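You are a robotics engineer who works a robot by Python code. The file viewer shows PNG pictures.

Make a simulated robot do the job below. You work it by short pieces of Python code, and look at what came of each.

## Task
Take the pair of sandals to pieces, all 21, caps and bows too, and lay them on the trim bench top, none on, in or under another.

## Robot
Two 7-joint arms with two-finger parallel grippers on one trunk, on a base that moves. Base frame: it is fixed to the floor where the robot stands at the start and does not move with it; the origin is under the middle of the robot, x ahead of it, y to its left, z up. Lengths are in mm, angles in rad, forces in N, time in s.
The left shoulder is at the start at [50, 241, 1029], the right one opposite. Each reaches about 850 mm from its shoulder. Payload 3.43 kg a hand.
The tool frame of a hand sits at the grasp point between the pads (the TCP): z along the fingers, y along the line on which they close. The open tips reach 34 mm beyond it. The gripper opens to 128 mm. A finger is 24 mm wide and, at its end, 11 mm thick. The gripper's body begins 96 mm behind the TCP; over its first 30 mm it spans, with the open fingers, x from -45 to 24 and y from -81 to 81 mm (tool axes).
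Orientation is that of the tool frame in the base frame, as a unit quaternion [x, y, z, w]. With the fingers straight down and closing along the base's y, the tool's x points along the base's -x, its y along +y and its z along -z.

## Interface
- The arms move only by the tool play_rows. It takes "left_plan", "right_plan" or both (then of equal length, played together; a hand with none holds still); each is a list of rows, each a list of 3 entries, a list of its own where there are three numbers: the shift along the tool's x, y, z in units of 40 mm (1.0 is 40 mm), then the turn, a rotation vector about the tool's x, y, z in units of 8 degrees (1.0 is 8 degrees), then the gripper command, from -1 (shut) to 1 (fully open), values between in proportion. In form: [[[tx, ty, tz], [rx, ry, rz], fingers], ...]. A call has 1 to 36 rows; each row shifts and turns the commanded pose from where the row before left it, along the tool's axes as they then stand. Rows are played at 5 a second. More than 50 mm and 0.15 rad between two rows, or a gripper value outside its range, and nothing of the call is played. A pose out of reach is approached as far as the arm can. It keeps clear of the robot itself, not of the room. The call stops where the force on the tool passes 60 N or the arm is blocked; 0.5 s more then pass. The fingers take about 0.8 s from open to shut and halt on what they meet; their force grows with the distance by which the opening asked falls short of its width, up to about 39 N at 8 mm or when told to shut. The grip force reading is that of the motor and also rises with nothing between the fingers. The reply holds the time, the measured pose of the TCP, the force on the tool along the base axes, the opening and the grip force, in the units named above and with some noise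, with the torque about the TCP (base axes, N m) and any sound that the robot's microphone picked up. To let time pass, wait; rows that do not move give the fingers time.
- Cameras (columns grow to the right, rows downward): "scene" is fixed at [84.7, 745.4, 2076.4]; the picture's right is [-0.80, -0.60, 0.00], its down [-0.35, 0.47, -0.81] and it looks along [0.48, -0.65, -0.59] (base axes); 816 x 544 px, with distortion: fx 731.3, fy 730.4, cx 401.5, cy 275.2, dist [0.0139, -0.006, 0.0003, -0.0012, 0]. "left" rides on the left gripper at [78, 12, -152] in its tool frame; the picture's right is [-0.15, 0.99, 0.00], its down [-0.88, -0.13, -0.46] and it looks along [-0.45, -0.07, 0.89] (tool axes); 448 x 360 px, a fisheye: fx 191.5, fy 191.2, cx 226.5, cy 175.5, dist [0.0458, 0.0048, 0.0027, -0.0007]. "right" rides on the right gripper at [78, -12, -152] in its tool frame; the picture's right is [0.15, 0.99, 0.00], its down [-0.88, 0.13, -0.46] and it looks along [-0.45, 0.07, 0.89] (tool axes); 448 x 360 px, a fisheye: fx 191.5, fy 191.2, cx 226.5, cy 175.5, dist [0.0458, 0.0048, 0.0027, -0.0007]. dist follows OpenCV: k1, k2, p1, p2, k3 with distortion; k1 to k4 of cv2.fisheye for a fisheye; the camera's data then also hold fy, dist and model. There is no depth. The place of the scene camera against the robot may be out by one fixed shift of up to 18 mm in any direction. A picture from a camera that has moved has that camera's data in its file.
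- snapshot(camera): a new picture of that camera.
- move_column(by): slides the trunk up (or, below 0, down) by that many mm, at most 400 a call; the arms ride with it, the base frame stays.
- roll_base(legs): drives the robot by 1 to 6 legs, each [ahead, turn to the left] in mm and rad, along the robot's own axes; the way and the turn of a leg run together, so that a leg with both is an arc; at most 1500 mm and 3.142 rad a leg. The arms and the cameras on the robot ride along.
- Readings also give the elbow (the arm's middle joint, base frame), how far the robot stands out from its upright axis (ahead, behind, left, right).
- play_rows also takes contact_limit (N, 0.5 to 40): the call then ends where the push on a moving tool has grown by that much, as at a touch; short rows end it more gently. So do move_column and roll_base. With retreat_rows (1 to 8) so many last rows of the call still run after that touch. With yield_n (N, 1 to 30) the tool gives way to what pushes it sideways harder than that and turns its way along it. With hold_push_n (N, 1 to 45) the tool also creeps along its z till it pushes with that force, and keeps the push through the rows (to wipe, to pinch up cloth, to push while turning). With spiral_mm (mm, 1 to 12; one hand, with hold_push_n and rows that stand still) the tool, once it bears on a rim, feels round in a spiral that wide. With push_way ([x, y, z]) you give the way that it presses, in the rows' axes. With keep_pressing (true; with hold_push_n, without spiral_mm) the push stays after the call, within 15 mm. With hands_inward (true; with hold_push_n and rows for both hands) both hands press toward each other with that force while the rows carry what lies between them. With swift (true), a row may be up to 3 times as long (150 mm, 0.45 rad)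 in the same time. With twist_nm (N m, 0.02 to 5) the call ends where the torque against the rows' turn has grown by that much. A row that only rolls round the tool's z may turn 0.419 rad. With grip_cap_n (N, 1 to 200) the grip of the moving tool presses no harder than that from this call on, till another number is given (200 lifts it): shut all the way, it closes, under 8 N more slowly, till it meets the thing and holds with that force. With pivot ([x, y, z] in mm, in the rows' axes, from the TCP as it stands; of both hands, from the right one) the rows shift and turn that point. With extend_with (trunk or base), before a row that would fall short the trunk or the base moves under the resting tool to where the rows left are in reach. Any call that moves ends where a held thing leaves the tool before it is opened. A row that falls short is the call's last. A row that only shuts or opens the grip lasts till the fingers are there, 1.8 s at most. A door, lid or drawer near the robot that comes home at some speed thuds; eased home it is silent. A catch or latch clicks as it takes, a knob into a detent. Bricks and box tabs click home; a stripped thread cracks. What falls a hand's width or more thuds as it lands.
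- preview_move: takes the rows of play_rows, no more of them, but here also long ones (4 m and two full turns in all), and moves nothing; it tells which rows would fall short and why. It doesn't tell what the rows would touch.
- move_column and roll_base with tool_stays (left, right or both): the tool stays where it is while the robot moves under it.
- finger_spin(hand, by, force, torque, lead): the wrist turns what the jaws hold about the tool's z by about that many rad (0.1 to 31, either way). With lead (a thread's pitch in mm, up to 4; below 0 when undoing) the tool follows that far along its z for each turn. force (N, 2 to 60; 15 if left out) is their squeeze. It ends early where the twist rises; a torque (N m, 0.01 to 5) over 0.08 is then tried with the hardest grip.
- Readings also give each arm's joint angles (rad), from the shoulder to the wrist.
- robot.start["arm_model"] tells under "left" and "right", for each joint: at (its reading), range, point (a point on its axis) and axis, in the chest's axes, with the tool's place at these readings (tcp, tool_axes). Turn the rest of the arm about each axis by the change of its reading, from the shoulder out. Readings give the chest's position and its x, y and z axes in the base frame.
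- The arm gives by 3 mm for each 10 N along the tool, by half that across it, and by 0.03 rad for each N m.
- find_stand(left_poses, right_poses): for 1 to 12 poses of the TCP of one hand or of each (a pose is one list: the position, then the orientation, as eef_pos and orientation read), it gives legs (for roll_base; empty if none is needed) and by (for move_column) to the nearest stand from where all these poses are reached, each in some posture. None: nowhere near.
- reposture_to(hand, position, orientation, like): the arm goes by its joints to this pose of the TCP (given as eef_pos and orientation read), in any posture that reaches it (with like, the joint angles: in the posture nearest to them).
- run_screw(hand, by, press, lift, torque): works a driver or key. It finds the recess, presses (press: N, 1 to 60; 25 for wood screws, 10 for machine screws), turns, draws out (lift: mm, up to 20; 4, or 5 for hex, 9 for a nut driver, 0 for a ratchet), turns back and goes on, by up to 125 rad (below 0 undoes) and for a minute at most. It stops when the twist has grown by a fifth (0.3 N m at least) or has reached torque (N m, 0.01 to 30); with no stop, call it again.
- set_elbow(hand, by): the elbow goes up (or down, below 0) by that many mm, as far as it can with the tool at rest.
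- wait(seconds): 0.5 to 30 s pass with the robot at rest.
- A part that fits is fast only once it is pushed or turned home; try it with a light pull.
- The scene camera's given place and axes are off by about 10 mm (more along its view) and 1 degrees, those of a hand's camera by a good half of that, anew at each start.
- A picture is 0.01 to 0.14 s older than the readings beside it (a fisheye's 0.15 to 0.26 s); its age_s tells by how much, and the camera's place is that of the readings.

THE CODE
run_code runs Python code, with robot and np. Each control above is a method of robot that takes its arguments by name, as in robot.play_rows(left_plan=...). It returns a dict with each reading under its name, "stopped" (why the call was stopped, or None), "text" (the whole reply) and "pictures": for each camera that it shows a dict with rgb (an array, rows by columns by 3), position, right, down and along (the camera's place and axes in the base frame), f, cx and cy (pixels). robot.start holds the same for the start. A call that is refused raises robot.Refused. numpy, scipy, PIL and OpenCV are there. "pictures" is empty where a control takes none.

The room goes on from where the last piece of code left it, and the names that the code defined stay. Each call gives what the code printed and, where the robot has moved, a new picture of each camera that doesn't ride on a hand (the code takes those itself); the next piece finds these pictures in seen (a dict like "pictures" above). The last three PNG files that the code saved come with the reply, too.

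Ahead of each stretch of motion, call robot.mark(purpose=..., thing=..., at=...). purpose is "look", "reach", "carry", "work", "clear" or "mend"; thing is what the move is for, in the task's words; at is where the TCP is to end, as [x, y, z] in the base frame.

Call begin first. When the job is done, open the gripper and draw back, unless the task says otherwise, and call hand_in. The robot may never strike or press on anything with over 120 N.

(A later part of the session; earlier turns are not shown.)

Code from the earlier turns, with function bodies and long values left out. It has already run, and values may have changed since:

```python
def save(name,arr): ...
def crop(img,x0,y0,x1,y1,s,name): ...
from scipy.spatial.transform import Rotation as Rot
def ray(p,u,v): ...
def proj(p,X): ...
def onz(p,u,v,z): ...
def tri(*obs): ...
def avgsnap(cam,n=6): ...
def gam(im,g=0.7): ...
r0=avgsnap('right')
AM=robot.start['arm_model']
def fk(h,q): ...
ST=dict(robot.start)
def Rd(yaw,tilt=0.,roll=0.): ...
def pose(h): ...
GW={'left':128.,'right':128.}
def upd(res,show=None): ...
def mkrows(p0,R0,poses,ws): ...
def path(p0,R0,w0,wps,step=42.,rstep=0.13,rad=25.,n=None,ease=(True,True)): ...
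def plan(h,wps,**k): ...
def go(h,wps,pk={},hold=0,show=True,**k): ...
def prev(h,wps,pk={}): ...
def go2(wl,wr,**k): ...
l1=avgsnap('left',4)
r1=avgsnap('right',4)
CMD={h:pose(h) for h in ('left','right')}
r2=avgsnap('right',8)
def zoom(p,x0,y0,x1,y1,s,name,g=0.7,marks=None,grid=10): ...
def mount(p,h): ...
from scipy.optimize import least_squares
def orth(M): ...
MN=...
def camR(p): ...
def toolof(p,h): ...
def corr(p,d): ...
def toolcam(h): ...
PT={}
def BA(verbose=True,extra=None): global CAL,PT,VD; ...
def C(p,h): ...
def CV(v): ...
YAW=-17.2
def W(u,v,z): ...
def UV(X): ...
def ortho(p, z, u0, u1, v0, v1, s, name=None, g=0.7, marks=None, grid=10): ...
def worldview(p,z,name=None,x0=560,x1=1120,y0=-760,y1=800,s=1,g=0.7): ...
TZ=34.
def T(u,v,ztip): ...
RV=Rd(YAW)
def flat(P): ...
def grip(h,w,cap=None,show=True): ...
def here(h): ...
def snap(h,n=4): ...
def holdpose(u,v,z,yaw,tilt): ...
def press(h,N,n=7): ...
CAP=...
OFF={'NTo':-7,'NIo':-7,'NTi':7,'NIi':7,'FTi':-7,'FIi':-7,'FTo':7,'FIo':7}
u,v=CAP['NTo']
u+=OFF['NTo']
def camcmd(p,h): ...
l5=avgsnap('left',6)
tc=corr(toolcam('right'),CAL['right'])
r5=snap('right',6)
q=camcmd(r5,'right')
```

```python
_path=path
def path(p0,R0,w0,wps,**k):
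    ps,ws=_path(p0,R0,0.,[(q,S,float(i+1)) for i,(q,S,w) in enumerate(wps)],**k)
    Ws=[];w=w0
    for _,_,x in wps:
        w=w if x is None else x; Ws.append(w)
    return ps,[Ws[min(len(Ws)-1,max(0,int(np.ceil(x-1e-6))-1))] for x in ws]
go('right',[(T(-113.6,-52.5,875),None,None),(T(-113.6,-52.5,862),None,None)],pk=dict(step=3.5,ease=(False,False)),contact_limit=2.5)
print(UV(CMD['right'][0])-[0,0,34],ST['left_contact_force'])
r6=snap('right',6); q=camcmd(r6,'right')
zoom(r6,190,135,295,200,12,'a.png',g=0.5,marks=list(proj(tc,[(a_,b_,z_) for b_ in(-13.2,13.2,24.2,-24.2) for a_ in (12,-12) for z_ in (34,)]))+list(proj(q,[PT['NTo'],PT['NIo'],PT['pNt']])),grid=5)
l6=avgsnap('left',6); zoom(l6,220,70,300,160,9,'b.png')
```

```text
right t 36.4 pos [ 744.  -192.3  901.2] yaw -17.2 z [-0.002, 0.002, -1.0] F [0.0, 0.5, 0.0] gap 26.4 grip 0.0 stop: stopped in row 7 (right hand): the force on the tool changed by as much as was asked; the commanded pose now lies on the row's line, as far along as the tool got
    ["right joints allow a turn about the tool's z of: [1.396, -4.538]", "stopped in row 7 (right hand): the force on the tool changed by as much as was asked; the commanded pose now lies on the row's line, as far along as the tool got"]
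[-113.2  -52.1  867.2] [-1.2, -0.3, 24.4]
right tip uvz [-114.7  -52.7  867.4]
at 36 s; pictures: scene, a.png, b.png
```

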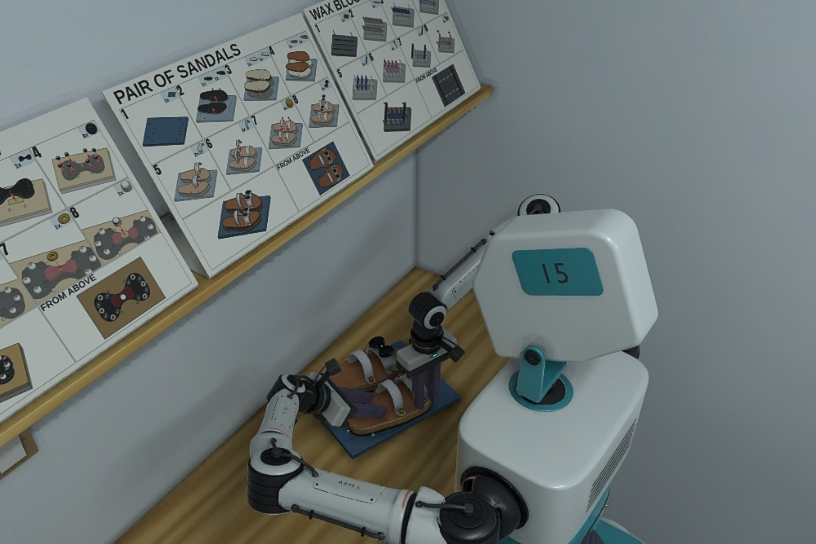

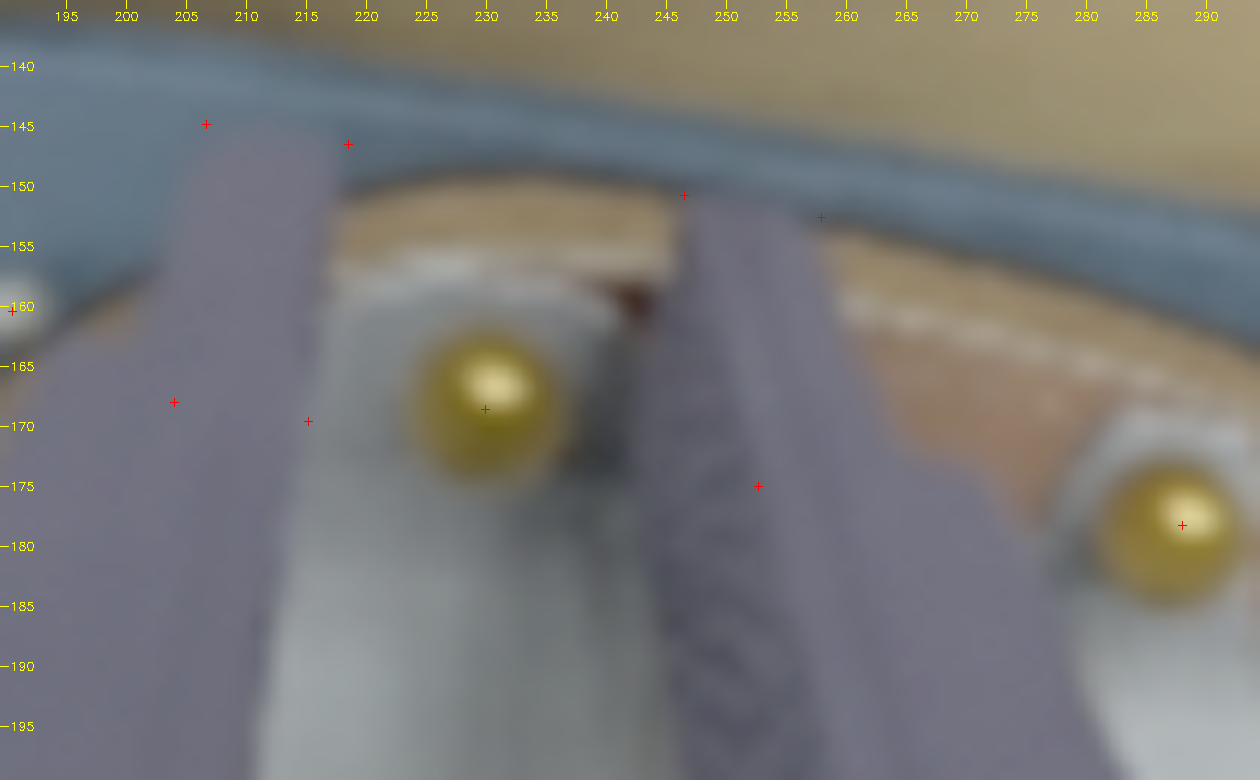

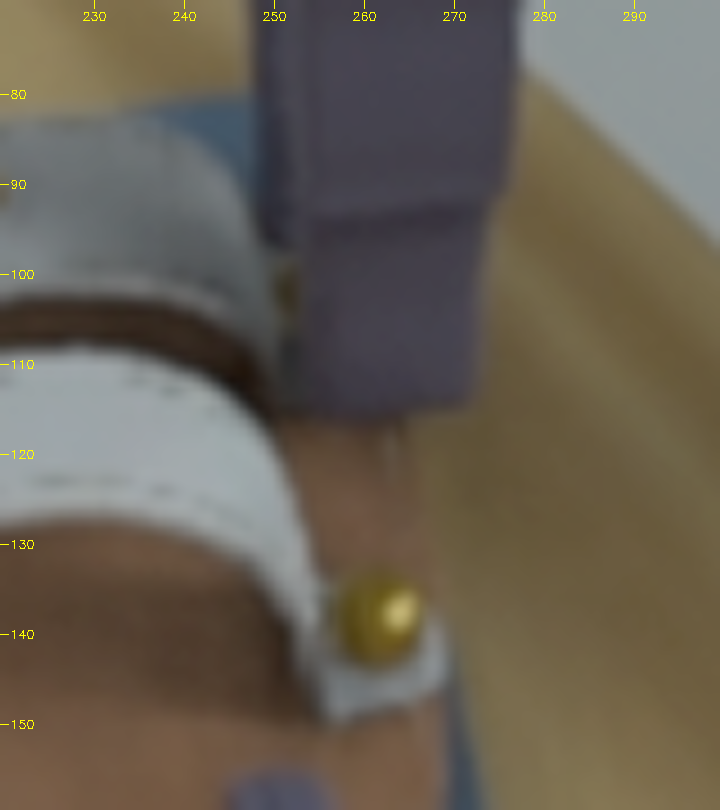

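```python
CMD['right']=(CMD['right'][0],RV)
robot.mark(purpose='work',thing='cap',at=(here('right')+[0,0,18]).tolist())
grip('right',0,25)
go('right',[(here('right')+[0,0,18],None,None)],pk=dict(step=4),contact_limit=14)
print(ST['left_contact_force'],ST['left_eef_pos'])
r7=snap('right',6); zoom(r7,190,135,295,200,10,'a.png',g=0.5,grid=5)
l7=avgsnap('left',6); zoom(l7,170,50,300,170,8,'b.png')
```

```text
right t 37.6 pos [ 743.9 -192.8  902.6] yaw -17.1 z [-0.003, 0.005, -1.0] F [0.9, 2.0, 0.2] gap 12.1 grip 21.3 stop: None
    ["right joints allow a turn about the tool's z of: [1.396, -4.538]"]
right t 39.4 pos [ 743.9 -192.3  919.4] yaw -17.2 z [-0.003, 0.005, -1.0] F [-0.5, 0.8, -0.6] gap 12.1 grip 21.0 stop: None
    ["right joints allow a turn about the tool's z of: [1.396, -4.538]", 'heard: pop']
[0.6, 0.1, 25.4] [828.6, -92.7, 894.1]
right tip uvz [-114.   -51.6  886.4]
at 39 s; pictures: scene, a.png, b.png
```

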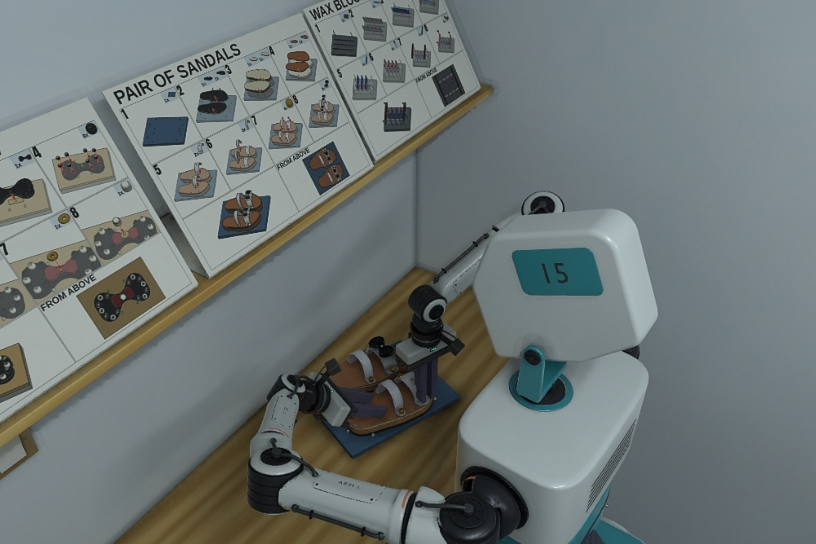

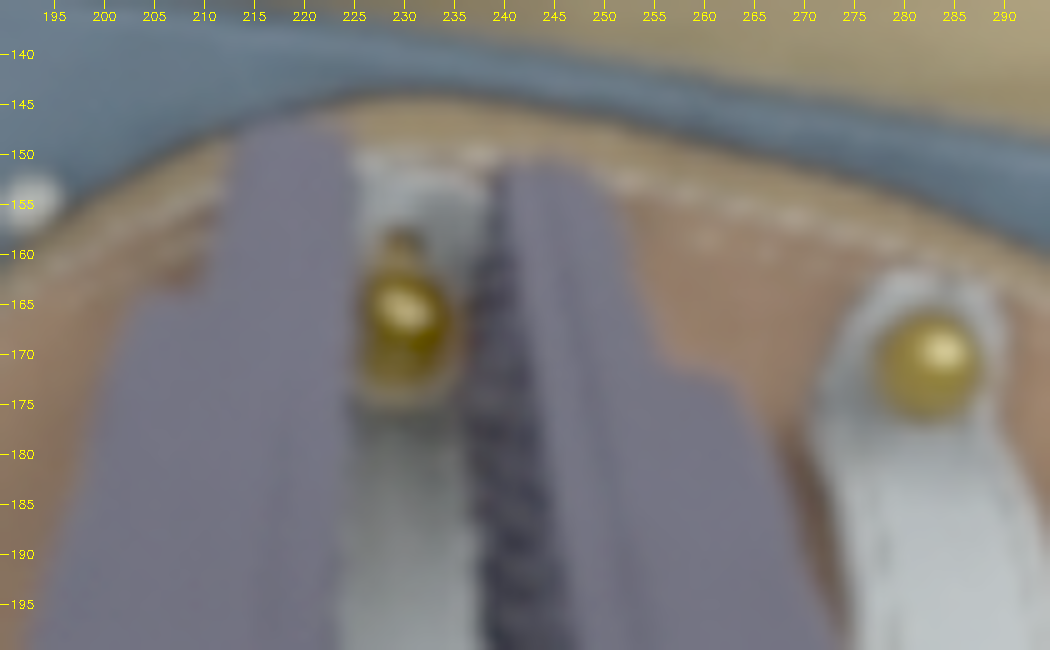

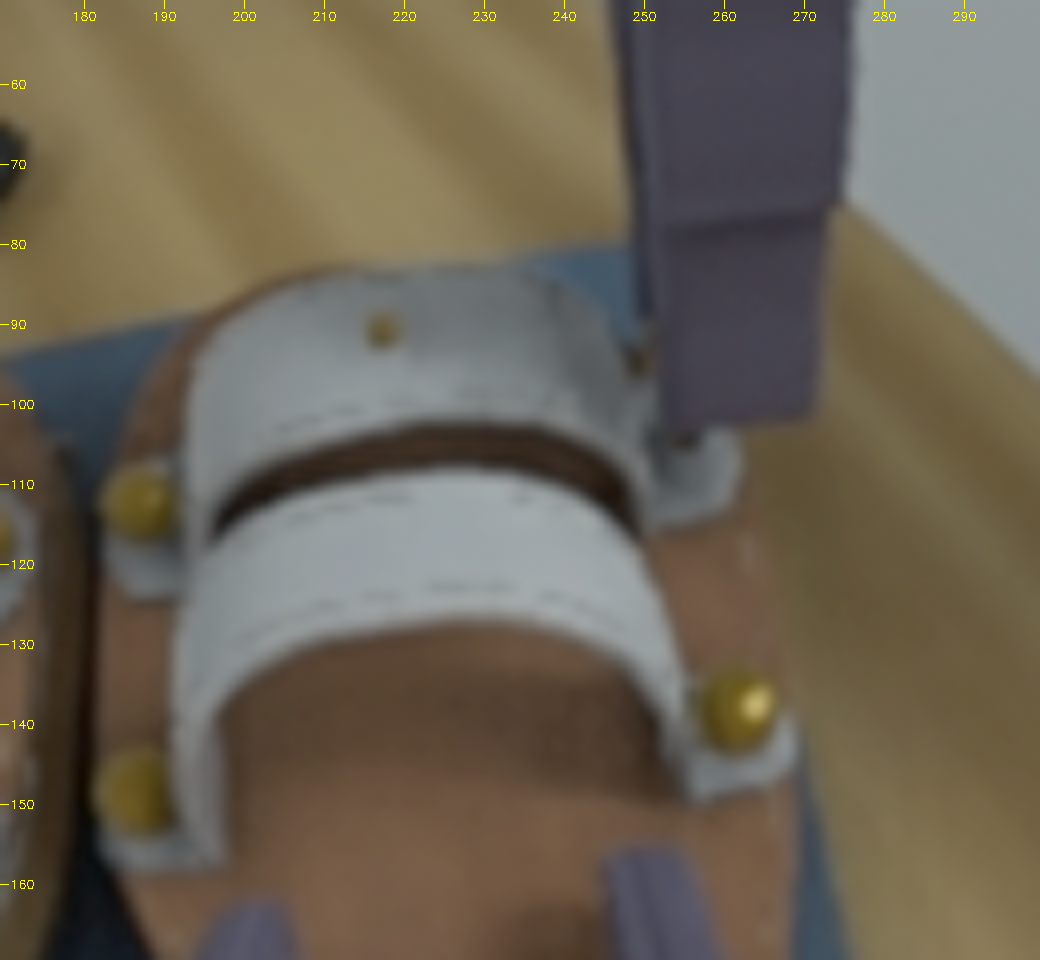

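```python
def touchdown(h,zlow,lim=2.5,step=3.):
    p=here(h); R=CMD[h][1]; p2=p.copy(); p2[2]=zlow+TZ
    res=go(h,[(p2,None,None)],pk=dict(step=step,ease=(False,False)),contact_limit=lim,show=False)
    if res['stopped']: CMD[h]=(np.array([p[0],p[1],CMD[h][0][2]]),R)
    print('touch' if res['stopped'] else 'NO TOUCH','tip z %.1f'%(CMD[h][0][2]-TZ),'F',ST[h+'_contact_force'],'gap',ST[h+'_finger_gap'],'' if not res['stopped'] or 'as much as was asked' in res['stopped'] else res['stopped']); return res
def place_cap(u,v,via):
    robot.mark(purpose='carry',thing='cap',at=T(u,v,821).tolist())
    res=go('right',via+[(T(u,v,862),None,None),(T(u,v,826.5),None,None)],show=False); assert not res['stopped'],res['stopped']
    touchdown('right',816)
    robot.mark(purpose='clear',thing='cap',at=T(u,v,860).tolist())
    grip('right',26,show=False)
def reach_cap(n,via):
    u,v=CAP[n]; u+=OFF[n]; p=UV(here('right'))
    robot.mark(purpose='reach',thing='cap',at=T(u,v,867.5).tolist())
    res=go('right',[(T(p[0],p[1],865),None,None)]+via+[(T(u,v,897),None,None),(T(u,v,880),None,None)],show=False); assert not res['stopped'],res['stopped']
    touchdown('right',867.4,step=4)
def check_cap(n,name='a.png'):
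    r=avgsnap('right',4); q=camcmd(r,'right'); zoom(r,190,135,295,200,8,name,g=0.5,marks=proj(q,[W(*CAP[n],870.5)]),grid=5); return r
def pull_cap():
    robot.mark(purpose='work',thing='cap',at=(here('right')+[0,0,16]).tolist())
    grip('right',0,25,show=False); print('gap',ST['right_finger_gap'],'F',ST['right_contact_force']); assert 9<ST['right_finger_gap']<14
    res=go('right',[(here('right')+[0,0,16],None,None)],pk=dict(step=4.5),contact_limit=14); print('left F',ST['left_contact_force']); return res
CMD['right']=(here('right'),RV)
place_cap(-100,-215,[(T(-113,-80,890),None,None)])
r8=avgsnap('right',4); zoom(r8,190,135,295,200,8,'b.png',g=0.5,grid=5)
reach_cap('NIo',[(T(-114,-110,895),None,None)])
check_cap('NIo'); print(ST['left_contact_force'])
```

```text
touch tip z 820.0 F [-0.7, 0.6, 0.7] gap 12.1 
NO TOUCH tip z 867.4 F [-0.2, 0.3, -0.6] gap 26.4 
[-0.2, -0.7, 24.9]
at 46 s; pictures: scene, b.png, a.png
```

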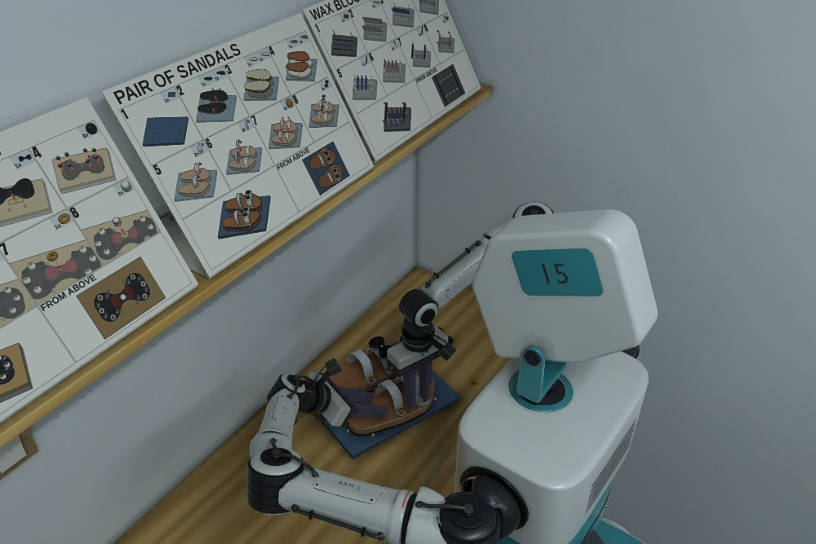

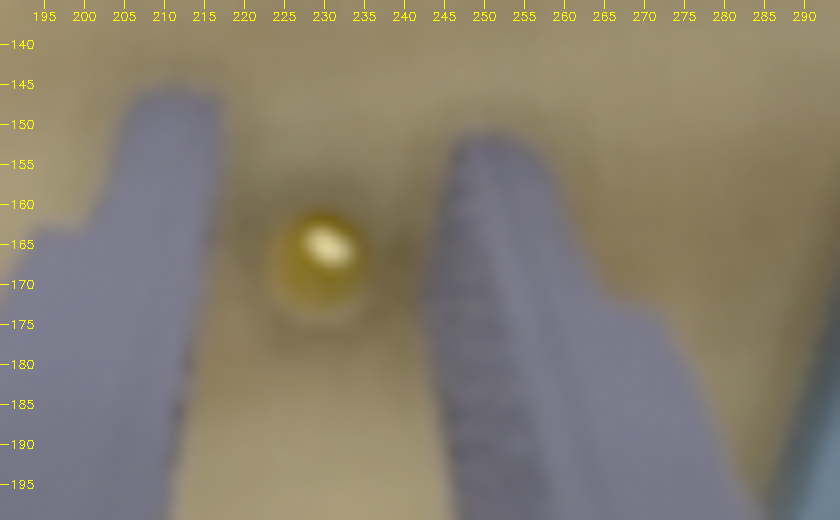

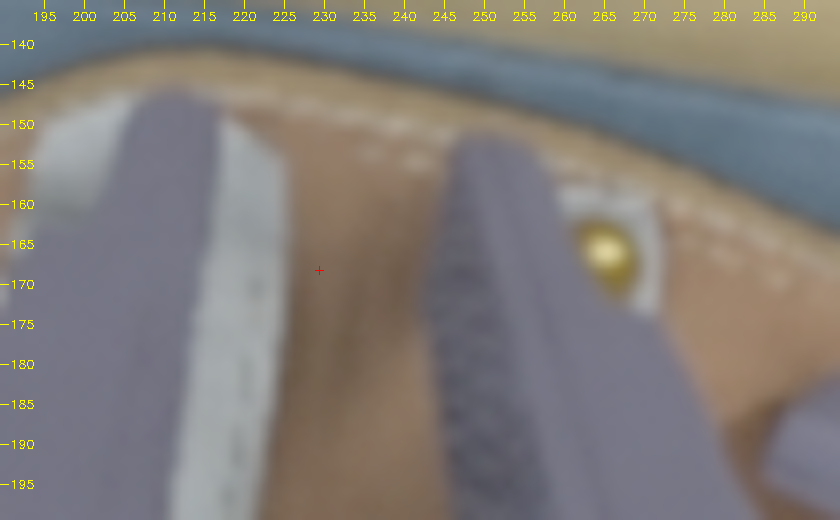

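```python
print(ST['text']); print(UV(pose('right')[0])-[0,0,34])
p_,R_=pose('right')
print(robot.preview_move(right_plan=mkrows(p_,R_,[(T(-111.7,8.1,885),RV)],[26]))['text'])
s_=avgsnap('scene',4); zoom(s_,270,280,480,460,5,'a.png')
```

```text
time_s: 46.5
left_eef_pos: [828.5, -92.7, 894.1]
left_orientation: [-0.534, 0.724, -0.261, -0.349]
left_contact_force: [-0.2, -0.7, 24.9]
left_still pressing with: 25
left_torque: [-0.37, 0.36, -0.02]
left_finger_gap: 39.7
left_grasp_force: 0.1
left_joint angles: [1.552, 0.365, -1.92, 1.274, -0.497, 0.895, -1.494]
left_elbow: [692.6, 292.8, 1141.7]
right_eef_pos: [749.7, -172.0, 918.7]
right_orientation: [0.15, 0.989, -0.001, -0.001]
right_contact_force: [-0.2, 0.3, -0.6]
right_torque: [0.0, -0.02, -0.03]
right_finger_gap: 26.4
right_grasp_force: 0.0
right_joint angles: [-1.169, 2.564, 1.103, 1.96, 1.808, -1.236, 1.566]
right_elbow: [649.4, -436.4, 1249.8]
right joints allow a turn about the tool's z of: [0.0, 0.0]
trunk travel left (down, up): [-322.0, 79.0]
robot x, y, heading: [349.3, -41.9, 0.001]
stands out: [585.0, 280.0, 407.0, 463.0]
chest position: [344.3, -43.6, 1153.0]
chest axes: [[1.0, 0.0031, 0.0019], [-0.0031, 1.0, -0.0003], [-0.0019, 0.0003, 1.0]]
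[-113.7  -31.   884.7]
right hand would fall short: row 1 (row 1: joint 1, 2 at its end (1 is at the shoulder); short by 41.0 mm and 0.0 rad; another posture of the arm reaches the last pose; with extend_with the robot looks for a place from which the rows are in reach)
at 46 s; pictures: scene, a.png
```

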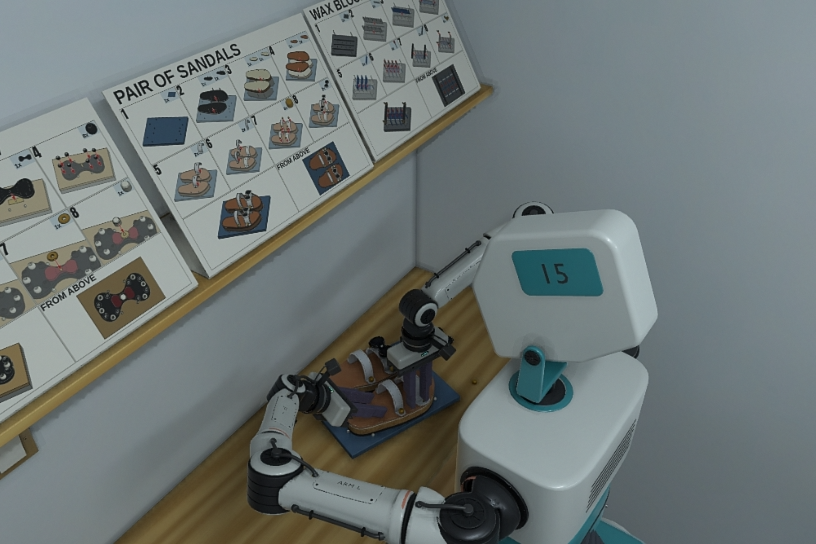

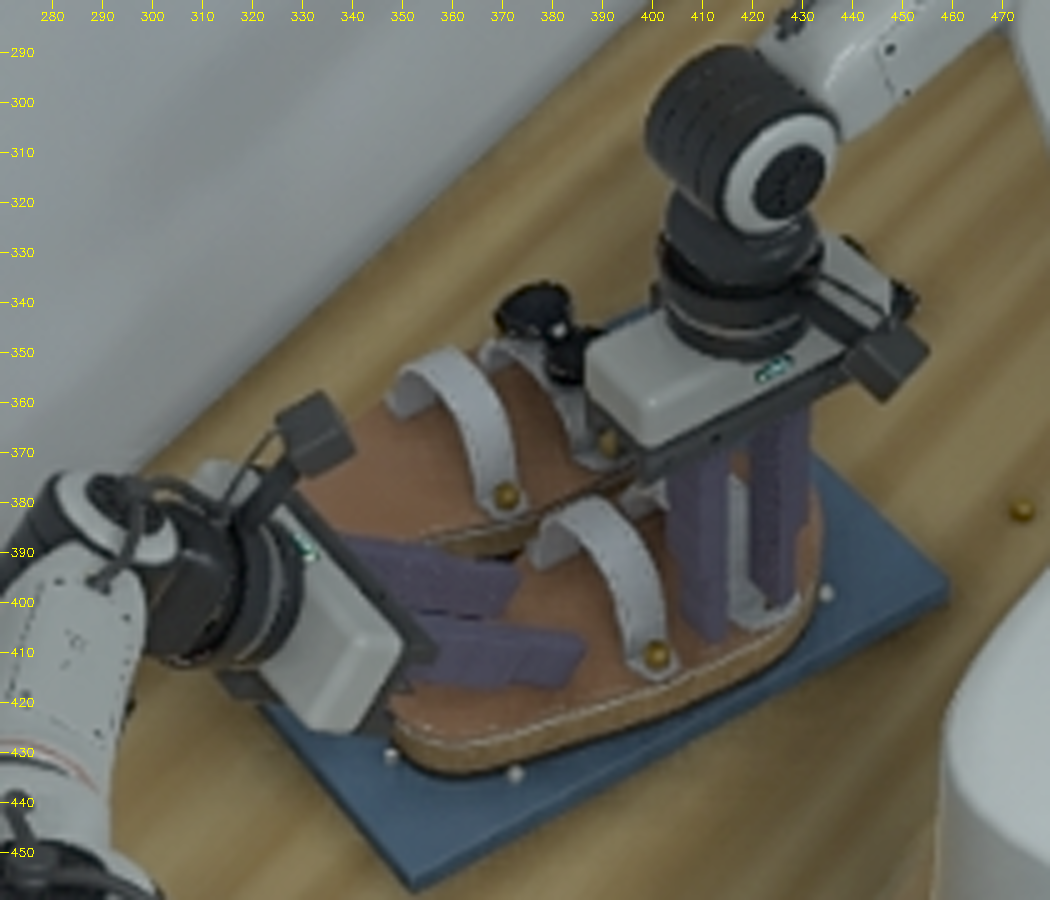

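```python
def chest(): return np.array(ST['chest position']),orth(np.array(ST['chest axes']).T)
def fkw(h,q,ch=None):
    c,A=ch or chest(); p,R,pts=fk(h,q); return c+A@p,A@R,[c+A@x for x in pts]
def ik(h,P,R,q0,w=2.,ch=None):
    rg=np.array(AM[h]['range']); q0=np.clip(np.array(q0,float),rg[:,0]+1e-3,rg[:,1]-1e-3)
    def f(q):
        p,S,_=fkw(h,q,ch); return np.r_[p-P,300*Rot.from_matrix(S@R.T).as_rotvec(),w*(q-q0)]
    s=least_squares(f,q0,bounds=(rg[:,0],rg[:,1])); return s.x,np.linalg.norm(s.fun[:6])
qn=np.array(ST['right_joint angles']); print(fkw('right',qn)[0],fkw('right',qn)[2][3])
flip=lambda q:np.array([q[0]+np.pi,np.pi-q[1],q[2]-np.pi,*q[3:]])
print(fkw('right',flip(qn))[0])
def sim(qa,qb,h='right'):
    Pa,Pb=fkw(h,qa)[0],fkw(h,qb)[0]
    for t in np.linspace(0,1,9):
        p,R,pts=fkw(h,qa+(qb-qa)*t); s=np.clip((p-Pa)@(Pb-Pa)/max((Pb-Pa)@(Pb-Pa),1e-6),0,1)
        print('%.2f'%t,'tcp',p.round(),'z',R[:,2].round(2).tolist(),'wrist',pts[5].round(),'elbow',pts[3].round(),'dev %.0f'%np.linalg.norm(p-Pa-s*(Pb-Pa)))
for n in CAP:
    u,v=CAP[n]; q,e=ik('right',T(u+OFF[n],v,867),RV,flip(qn)); q2,e2=ik('right',T(u+OFF[n],v,867),RV,qn); print(n,q.round(2).tolist(),'err %.1f'%e,'old posture err %.1f'%e2)
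qa,_=ik('right',T(-114,-31,960),RV,qn); qb,_=ik('right',T(-112,8,960),RV,flip(qa)); print(qa.round(2).tolist(),qb.round(2).tolist()); sim(qa,qb)
for p_,h_,pts in ((r2,'right',[(128,0),(138,45),(146,78)]),(r1,'right',[(119,0),(130,55),(152,135)]),(r0,'right',[(158,20),(156,125)])):
    print([onz(C(p_,h_),*uv,80).round().tolist() for uv in pts])
save('a.png',np.vstack([worldview(C(r1,'right'),80,x0=100,x1=800,y0=-900,y1=-400),worldview(C(l1,'left'),80,x0=100,x1=800,y0=-900,y1=-400)]))
```

```text
[ 750.3 -173.1  919.7] [ 646.9 -438.1 1250.8]
[ 750.2 -173.3  919.7]
NTo [1.95, 0.63, -2.08, 2.01, 1.75, -1.2, 1.56] err 0.0 old posture err 0.0
NIo [1.91, 0.45, -2.03, 1.86, 1.8, -1.2, 1.6] err 0.0 old posture err 36.1
NTi [1.87, 0.58, -2.05, 1.59, 1.83, -1.26, 1.22] err 0.0 old posture err 12.4
NIi [1.83, 0.41, -2.01, 1.46, 1.86, -1.27, 1.26] err 0.0 old posture err 53.5
FTi [1.85, 0.56, -2.05, 1.53, 1.84, -1.27, 1.17] err 0.0 old posture err 17.6
FIi [1.81, 0.39, -2.0, 1.38, 1.87, -1.29, 1.2] err 0.0 old posture err 58.9
FTo [1.71, 0.37, -1.98, 0.91, 1.9, -1.38, 0.78] err 0.1 old posture err 65.0
FIo [1.67, 0.17, -1.95, 0.69, 1.91, -1.42, 0.77] err 0.1 old posture err 99.8
[-1.04, 2.54, 1.19, 1.93, 1.96, -1.37, 1.52] [2.07, 0.47, -1.93, 1.83, 1.98, -1.36, 1.54]
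0.00 tcp [ 749. -172.  994.] z [0.0, 0.0, -1.0] wrist [ 749. -172. 1230.] elbow [ 629. -443. 1282.] dev 0
0.12 tcp [ 785. -324. 1041.] z [0.12, -0.07, -0.99] wrist [ 757. -309. 1275.] elbow [ 537. -509. 1315.] dev 163
0.25 tcp [ 766. -429. 1053.] z [0.17, 0.03, -0.98] wrist [ 725. -435. 1286.] elbow [ 451. -559. 1287.] dev 265
0.38 tcp [ 748. -455. 1022.] z [0.21, 0.24, -0.95] wrist [ 697. -512. 1245.] elbow [ 408. -588. 1216.] dev 285
0.50 tcp [ 757. -401.  985.] z [0.2, 0.48, -0.86] wrist [ 711. -514. 1187.] elbow [ 425. -593. 1139.] dev 230
0.62 tcp [ 775. -296.  977.] z [0.08, 0.63, -0.77] wrist [ 756. -445. 1159.] elbow [ 492. -574. 1096.] dev 128
0.75 tcp [ 771. -189.  988.] z [-0.08, 0.6, -0.79] wrist [ 790. -332. 1176.] elbow [ 576. -533. 1111.] dev 29
0.88 tcp [ 755. -127.  992.] z [-0.13, 0.38, -0.92] wrist [ 787. -216. 1208.] elbow [ 638. -476. 1181.] dev 12
1.00 tcp [ 763. -135.  994.] z [0.0, 0.0, -1.0] wrist [ 763. -135. 1230.] elbow [ 648. -408. 1284.] dev 0
[[73.0, -720.0, 80.0], [370.0, -702.0, 80.0], [574.0, -692.0, 80.0]]
[[-298.0, -734.0, 80.0], [66.0, -720.0, 80.0], [571.0, -698.0, 80.0]]
[[-56.0, -728.0, 80.0], [620.0, -682.0, 80.0]]
at 46 s; pictures: a.png
```

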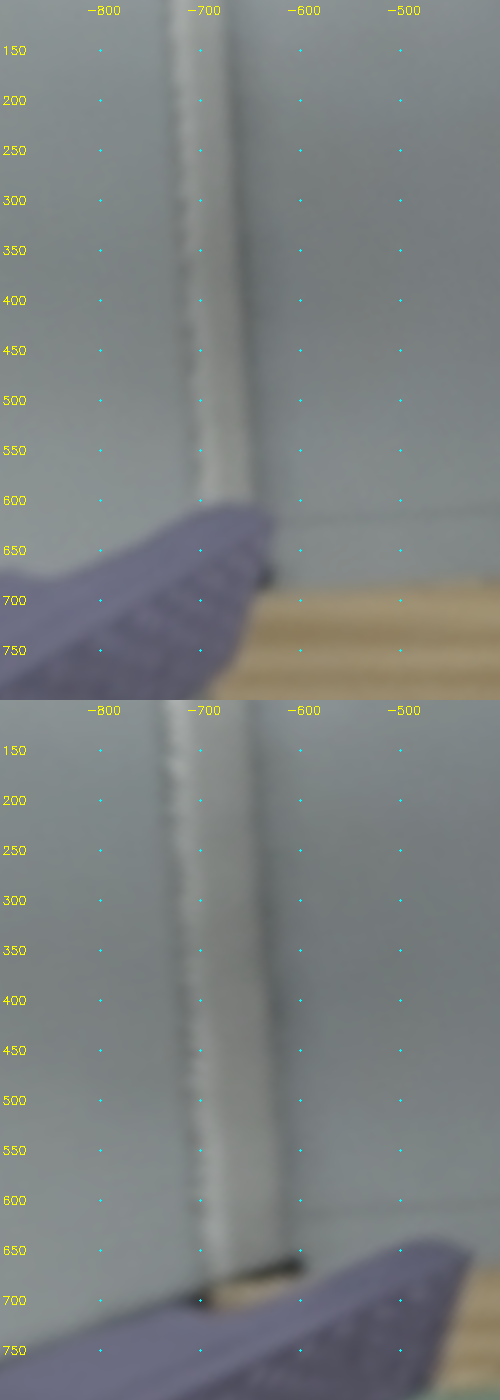

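```python
qa,e=ik('right',T(-116,-60,935),RV,qn); qb,e2=ik('right',T(-111.7,8.1,930),RV,flip(qa)); print(e,e2)
def cost(x):
    qm=x.copy(); qs=[qa+(qm-qa)*t for t in np.linspace(0,1,9)]+[qm+(qb-qm)*t for t in np.linspace(0,1,9)[1:]]
    F=[fkw('right',q) for q in qs]; Pp=np.array([f[0] for f in F]); out=list(np.diff(Pp,axis=0).ravel()*0.3)
    for p,R,pts in F:
        out+=list(25*(R[:,2]-[0,0,-1])); out.append(3*max(0,935-(p+34*R[:,2])[2]+(0 if p[1]<-150 else -8))); out.append(max(0,680-p[0]))
    out.append(300*(x[1]-np.pi/2)); return np.array(out)
qm=least_squares(cost,(qa+qb)/2).x
print(qa.round(2).tolist(),qm.round(2).tolist(),qb.round(2).tolist()); sim(qa,qm); sim(qm,qb)
CMD['right']=(pose('right')[0],RV); prev('right',[(T(-116,-45,915),RV,None),(T(-116,-60,935),RV,None)])
```

```text
0.003777962197305688 0.006842732004846257
[-1.06, 2.45, 1.14, 2.02, 1.9, -1.33, 1.51] [0.23, 1.58, -0.03, 2.48, 1.6, -1.4, 14.37] [2.02, 0.47, -1.96, 1.85, 1.92, -1.31, 1.56]
0.00 tcp [ 739. -199.  969.] z [0.0, -0.0, -1.0] wrist [ 739. -199. 1205.] elbow [ 618. -467. 1270.] dev 0
0.12 tcp [ 746. -258.  983.] z [0.07, -0.07, -1.0] wrist [ 730. -243. 1218.] elbow [ 581. -494. 1288.] dev 33
0.25 tcp [ 743. -309.  995.] z [0.12, -0.11, -0.99] wrist [ 715. -283. 1228.] elbow [ 541. -519. 1295.] dev 54
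0.38 tcp [ 732. -347. 1002.] z [0.15, -0.12, -0.98] wrist [ 697. -319. 1234.] elbow [ 503. -541. 1291.] dev 61
0.50 tcp [ 718. -372. 1002.] z [0.18, -0.11, -0.98] wrist [ 676. -347. 1233.] elbow [ 468. -560. 1277.] dev 61
0.62 tcp [ 703. -383.  997.] z [0.2, -0.07, -0.98] wrist [ 656. -367. 1228.] elbow [ 441. -575. 1255.] dev 59
0.75 tcp [ 691. -380.  989.] z [0.23, -0.01, -0.97] wrist [ 638. -377. 1219.] elbow [ 422. -586. 1225.] dev 48
0.88 tcp [ 683. -363.  980.] z [0.25, 0.06, -0.97] wrist [ 623. -378. 1208.] elbow [ 413. -592. 1192.] dev 28
1.00 tcp [ 677. -336.  975.] z [0.28, 0.14, -0.95] wrist [ 611. -370. 1199.] elbow [ 415. -595. 1159.] dev 0
0.00 tcp [ 677. -336.  975.] z [0.28, 0.14, -0.95] wrist [ 611. -370. 1199.] elbow [ 415. -595. 1159.] dev 0
0.12 tcp [ 690. -305.  968.] z [0.24, 0.3, -0.92] wrist [ 634. -377. 1186.] elbow [ 434. -591. 1120.] dev 5
0.25 tcp [ 703. -263.  966.] z [0.17, 0.44, -0.88] wrist [ 662. -366. 1175.] elbow [ 468. -580. 1092.] dev 7
0.38 tcp [ 712. -215.  968.] z [0.09, 0.52, -0.85] wrist [ 691. -338. 1169.] elbow [ 512. -563. 1081.] dev 16
0.50 tcp [ 715. -170.  971.] z [-0.01, 0.54, -0.84] wrist [ 716. -296. 1170.] elbow [ 560. -540. 1088.] dev 31
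0.62 tcp [ 716. -133.  970.] z [-0.08, 0.48, -0.87] wrist [ 735. -248. 1176.] elbow [ 604. -511. 1114.] dev 45
0.75 tcp [ 719. -113.  965.] z [-0.11, 0.37, -0.92] wrist [ 746. -200. 1183.] elbow [ 637. -479. 1157.] dev 49
0.88 tcp [ 734. -113.  960.] z [-0.09, 0.2, -0.98] wrist [ 754. -160. 1190.] elbow [ 655. -444. 1211.] dev 37
1.00 tcp [ 763. -135.  964.] z [0.0, 0.0, -1.0] wrist [ 763. -135. 1200.] elbow [ 655. -407. 1272.] dev 0
every row is in reach
at 46 s; pictures: scene
```

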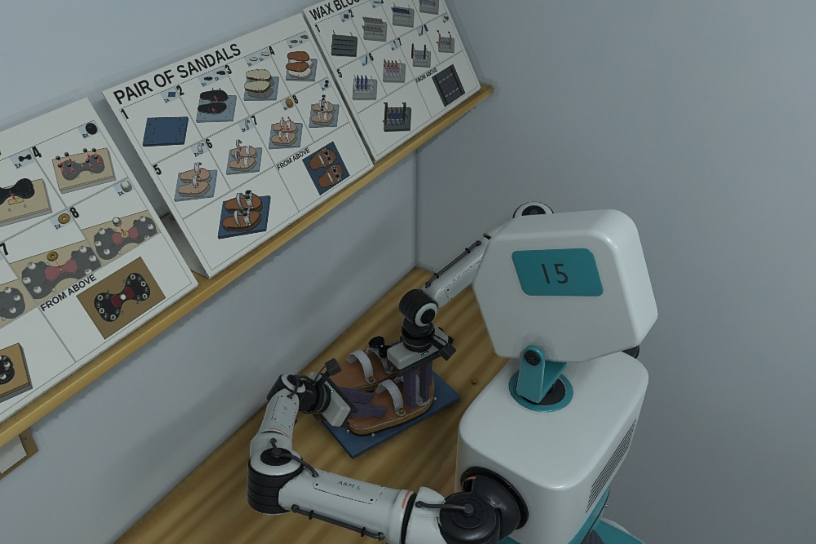

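```python
qm=np.array([0.27,1.58,-0.12,2.36,1.66,-1.39,1.53])
sim(qa,qm); sim(qm,qb)
zmin=min((lambda f:(f[0]+34*f[1][:,2])[2])(fkw('right',a_+(b_-a_)*t)) for a_,b_ in((qa,qm),(qm,qb)) for t in np.linspace(0,1,21)); print(zmin); assert zmin>918
robot.mark(purpose='mend',thing='cap (arm posture to reach it)',at=T(-111.7,8.1,930).tolist())
go('right',[(T(-116,-45,915),RV,None),(T(-116,-60,935),RV,None)])
print(ST['right_joint angles'])
sim(np.array(ST['right_joint angles']),qm)
```

```text
0.00 tcp [ 739. -199.  969.] z [0.0, -0.0, -1.0] wrist [ 739. -199. 1205.] elbow [ 618. -467. 1270.] dev 0
0.12 tcp [ 749. -261.  984.] z [0.06, -0.07, -1.0] wrist [ 734. -246. 1219.] elbow [ 580. -494. 1289.] dev 33
0.25 tcp [ 748. -315.  996.] z [0.1, -0.1, -0.99] wrist [ 723. -290. 1229.] elbow [ 540. -519. 1296.] dev 54
0.38 tcp [ 738. -356. 1003.] z [0.13, -0.11, -0.99] wrist [ 707. -330. 1235.] elbow [ 501. -541. 1293.] dev 62
0.50 tcp [ 725. -385. 1002.] z [0.15, -0.09, -0.98] wrist [ 689. -363. 1234.] elbow [ 466. -560. 1278.] dev 61
0.62 tcp [ 711. -398.  995.] z [0.17, -0.05, -0.98] wrist [ 671. -386. 1228.] elbow [ 439. -575. 1255.] dev 59
0.75 tcp [ 699. -396.  985.] z [0.18, 0.02, -0.98] wrist [ 656. -400. 1217.] elbow [ 420. -586. 1226.] dev 49
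0.88 tcp [ 692. -380.  974.] z [0.2, 0.1, -0.98] wrist [ 645. -403. 1204.] elbow [ 412. -592. 1193.] dev 29
1.00 tcp [ 688. -353.  965.] z [0.21, 0.18, -0.96] wrist [ 638. -395. 1191.] elbow [ 415. -595. 1159.] dev 0
0.00 tcp [ 688. -353.  965.] z [0.21, 0.18, -0.96] wrist [ 638. -395. 1191.] elbow [ 415. -595. 1159.] dev 0
0.12 tcp [ 701. -318.  958.] z [0.18, 0.34, -0.92] wrist [ 658. -397. 1176.] elbow [ 435. -591. 1121.] dev 7
0.25 tcp [ 713. -273.  956.] z [0.13, 0.46, -0.88] wrist [ 683. -381. 1164.] elbow [ 469. -580. 1094.] dev 9
0.38 tcp [ 721. -223.  959.] z [0.05, 0.53, -0.85] wrist [ 710. -348. 1159.] elbow [ 513. -563. 1083.] dev 12
0.50 tcp [ 724. -176.  963.] z [-0.03, 0.54, -0.84] wrist [ 732. -303. 1162.] elbow [ 561. -540. 1090.] dev 24
0.62 tcp [ 724. -139.  965.] z [-0.1, 0.48, -0.87] wrist [ 747. -253. 1170.] elbow [ 604. -512. 1116.] dev 36
0.75 tcp [ 726. -117.  962.] z [-0.12, 0.37, -0.92] wrist [ 754. -203. 1180.] elbow [ 637. -479. 1158.] dev 42
0.88 tcp [ 737. -115.  959.] z [-0.09, 0.2, -0.98] wrist [ 758. -162. 1189.] elbow [ 655. -444. 1212.] dev 33
1.00 tcp [ 763. -135.  964.] z [0.0, 0.0, -1.0] wrist [ 763. -135. 1200.] elbow [ 655. -407. 1272.] dev 0
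925.419218250342
right t 47.5 pos [ 739.9 -198.   967.3] yaw -17.2 z [-0.002, 0.0, -1.0] F [-0.1, 0.1, -0.5] gap 26.4 grip 0.1 stop: None
    ["right joints allow a turn about the tool's z of: [1.571, -4.538]"]
[-1.009, 2.473, 1.082, 2.021, 1.925, -1.292, 1.496]
0.00 tcp [ 739. -199.  969.] z [-0.0, -0.0, -1.0] wrist [ 739. -199. 1205.] elbow [ 616. -462. 1281.] dev 0
0.12 tcp [ 749. -261.  984.] z [0.06, -0.06, -1.0] wrist [ 734. -247. 1219.] elbow [ 577. -491. 1297.] dev 34
0.25 tcp [ 747. -314.  996.] z [0.1, -0.1, -0.99] wrist [ 723. -292. 1230.] elbow [ 537. -516. 1303.] dev 54
0.38 tcp [ 738. -356. 1003.] z [0.13, -0.1, -0.99] wrist [ 707. -332. 1235.] elbow [ 499. -539. 1298.] dev 61
0.50 tcp [ 724. -384. 1002.] z [0.15, -0.08, -0.99] wrist [ 689. -364. 1235.] elbow [ 465. -559. 1282.] dev 61
0.62 tcp [ 710. -396.  995.] z [0.17, -0.04, -0.99] wrist [ 671. -387. 1228.] elbow [ 437. -574. 1258.] dev 58
0.75 tcp [ 699. -395.  985.] z [0.18, 0.02, -0.98] wrist [ 656. -400. 1217.] elbow [ 419. -585. 1227.] dev 48
0.88 tcp [ 692. -379.  973.] z [0.2, 0.1, -0.97] wrist [ 645. -403. 1203.] elbow [ 412. -592. 1193.] dev 28
1.00 tcp [ 688. -353.  965.] z [0.21, 0.18, -0.96] wrist [ 638. -395. 1191.] elbow [ 415. -595. 1159.] dev 0
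at 47 s; pictures: scene
```

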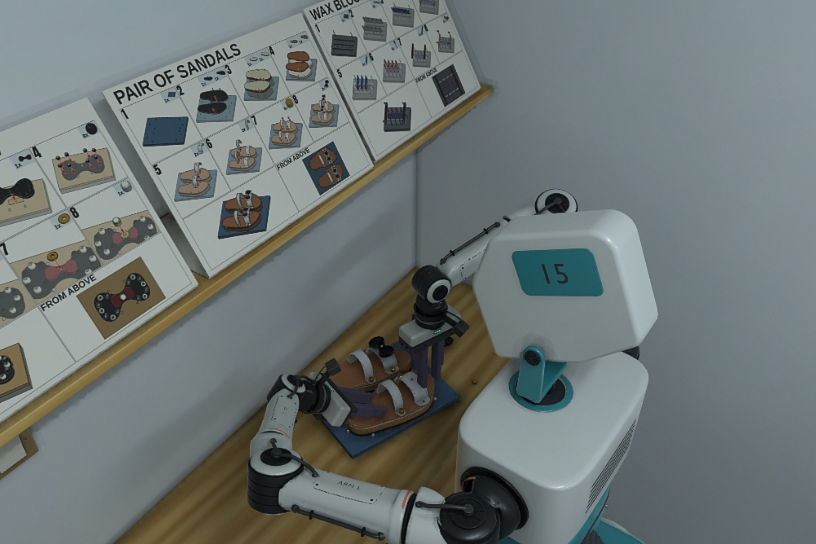

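```python
Pm,Rm,_=fkw('right',qm)
res=upd(robot.reposture_to(hand='right',position=Pm.tolist(),orientation=Rot.from_matrix(Rm).as_quat().tolist(),like=qm.tolist()),'right')
print(ST['right_joint angles'],ST['right_elbow'],ST['stands out'])
qq=np.array(ST['right_joint angles'])
if not res['stopped'] and np.abs(qq-qm).max()<0.3:
    res=upd(robot.reposture_to(hand='right',position=T(-111.7,8.1,930).tolist(),orientation=Rot.from_matrix(RV).as_quat().tolist(),like=qb.tolist()),'right')
    print(ST['right_joint angles'],ST['right_elbow'],ST['left_contact_force'],ST.get('left_still pressing with'))
    CMD['right']=(T(-111.7,8.1,930),RV)
```

```text
right t 50.5 pos [ 687.7 -352.7  964.5] yaw -41.7 z [0.216, 0.176, -0.96] F [0.2, -0.3, 1.0] gap 26.4 grip 0.1 stop: None
[0.18, 1.656, -0.028, 2.358, 1.712, -1.34, 1.524] [412.4, -593.2, 1175.3] [585.0, 280.0, 408.0, 616.0]
right t 54.5 pos [ 764.  -135.9  963.2] yaw -17.2 z [-0.0, -0.002, -1.0] F [-0.1, 0.5, 0.1] gap 26.4 grip 0.0 stop: None
[2.025, 0.48, -1.932, 1.845, 1.93, -1.342, 1.555] [656.7, -411.0, 1259.2] [-0.2, -0.9, 24.3] 25
at 55 s; pictures: scene
```

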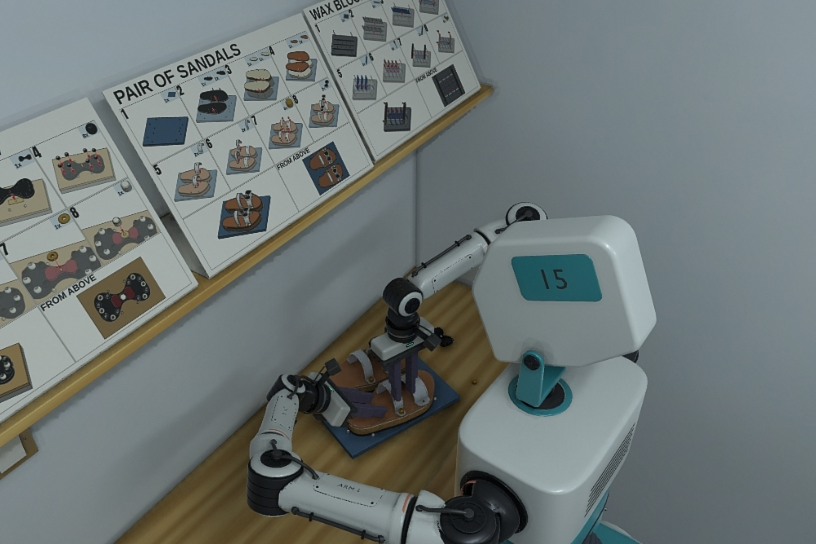

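```python
def go(h,wps,pk={},hold=0,show=True,**k):
    rows,end,w=plan(h,wps,**pk); rows+= [[[0,0,0],[0,0,0],rows[-1][2]]]*hold
    t=robot.preview_move(**{h+'_plan':rows})['text']
    assert t.startswith('every row is in reach'),t
    res=robot.play_rows(**{h+'_plan':rows},**k); upd(res,h if show else None)
    GW[h]=w; CMD[h]=end if not res['stopped'] else (pose(h)[0],end[1] if np.allclose(end[1],CMD[h][1],atol=1e-3) else pose(h)[1])
    if not show:
        for ln in res['text'].split('\n'):
            if ln.startswith('heard') or 'short' in ln: print('   ',ln)
    d=np.linalg.norm(pose(h)[0]-CMD[h][0])
    assert d<6,('off by',d)
    return res
robot.mark(purpose='reach',thing='cap',at=T(-111.7,8.1,867.5).tolist())
go('right',[(T(-111.7,8.1,880),None,None)],show=False)
touchdown('right',867.4,step=4)
check_cap('NIo'); print(ST['left_contact_force'])
```

```text
NO TOUCH tip z 867.4 F [0.8, -0.1, -0.4] gap 26.4 
[-0.1, 0.3, 24.7]
at 57 s; pictures: scene, a.png
```

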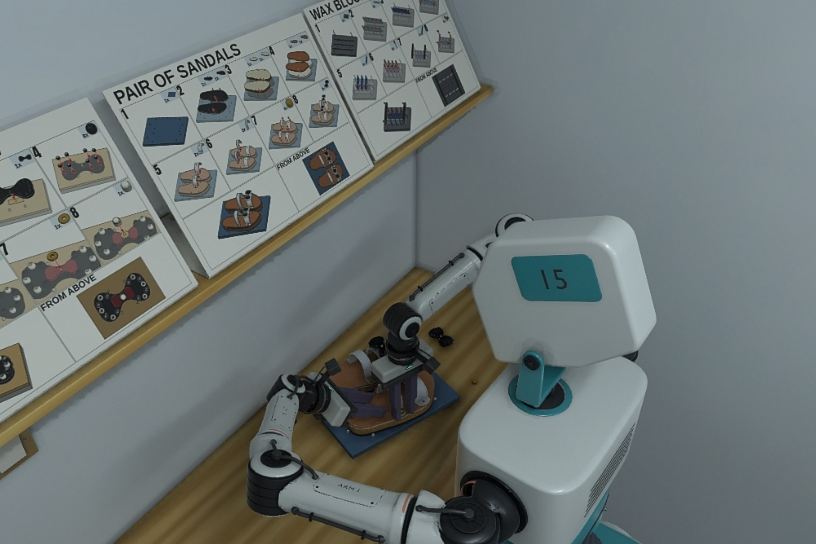

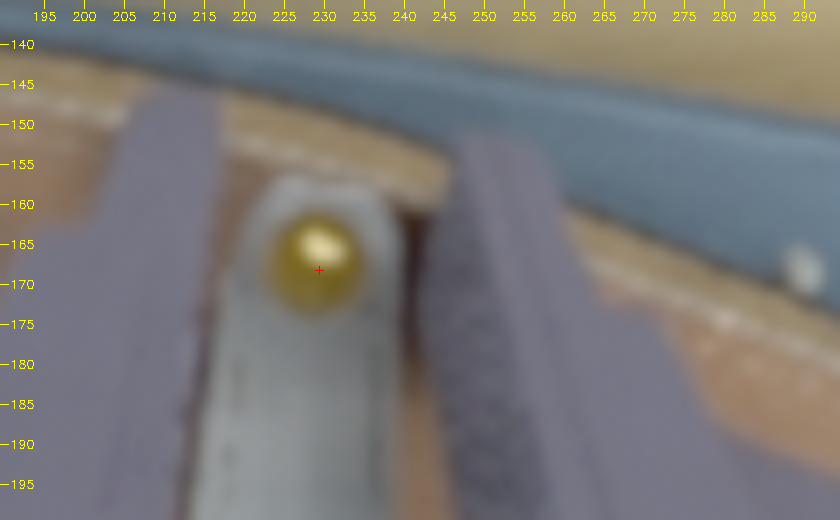

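```python
res=pull_cap(); assert not res['stopped'] and 'pop' in res['text']
place_cap(-65,-215,[(T(-114,0,892),None,None),(T(-114,-90,892),None,None)])
reach_cap('NTi',[(T(-7,-120,900),None,None)])
check_cap('NTi'); print(ST['left_contact_force'],ST['right_joint angles'],ST['right_elbow'])
```

```text
gap 12.1 F [-0.6, -0.4, 0.4]
right t 59.6 pos [ 764.3 -132.7  918.8] yaw -17.2 z [0.004, -0.003, -1.0] F [0.0, -0.1, -0.1] gap 12.1 grip 21.2 stop: None
    ["right joints allow a turn about the tool's z of: [1.745, -4.538]", 'heard: pop']
left F [-0.6, 0.3, 24.8]
touch tip z 819.5 F [-1.5, -1.5, 0.7] gap 12.1 
NO TOUCH tip z 867.4 F [-0.8, 0.4, 0.7] gap 26.0 
[-0.1, -1.1, 24.5] [1.854, 0.604, -1.997, 1.607, 1.798, -1.307, 1.229] [656.4, -443.7, 1208.5]
at 67 s; pictures: scene, a.png
```

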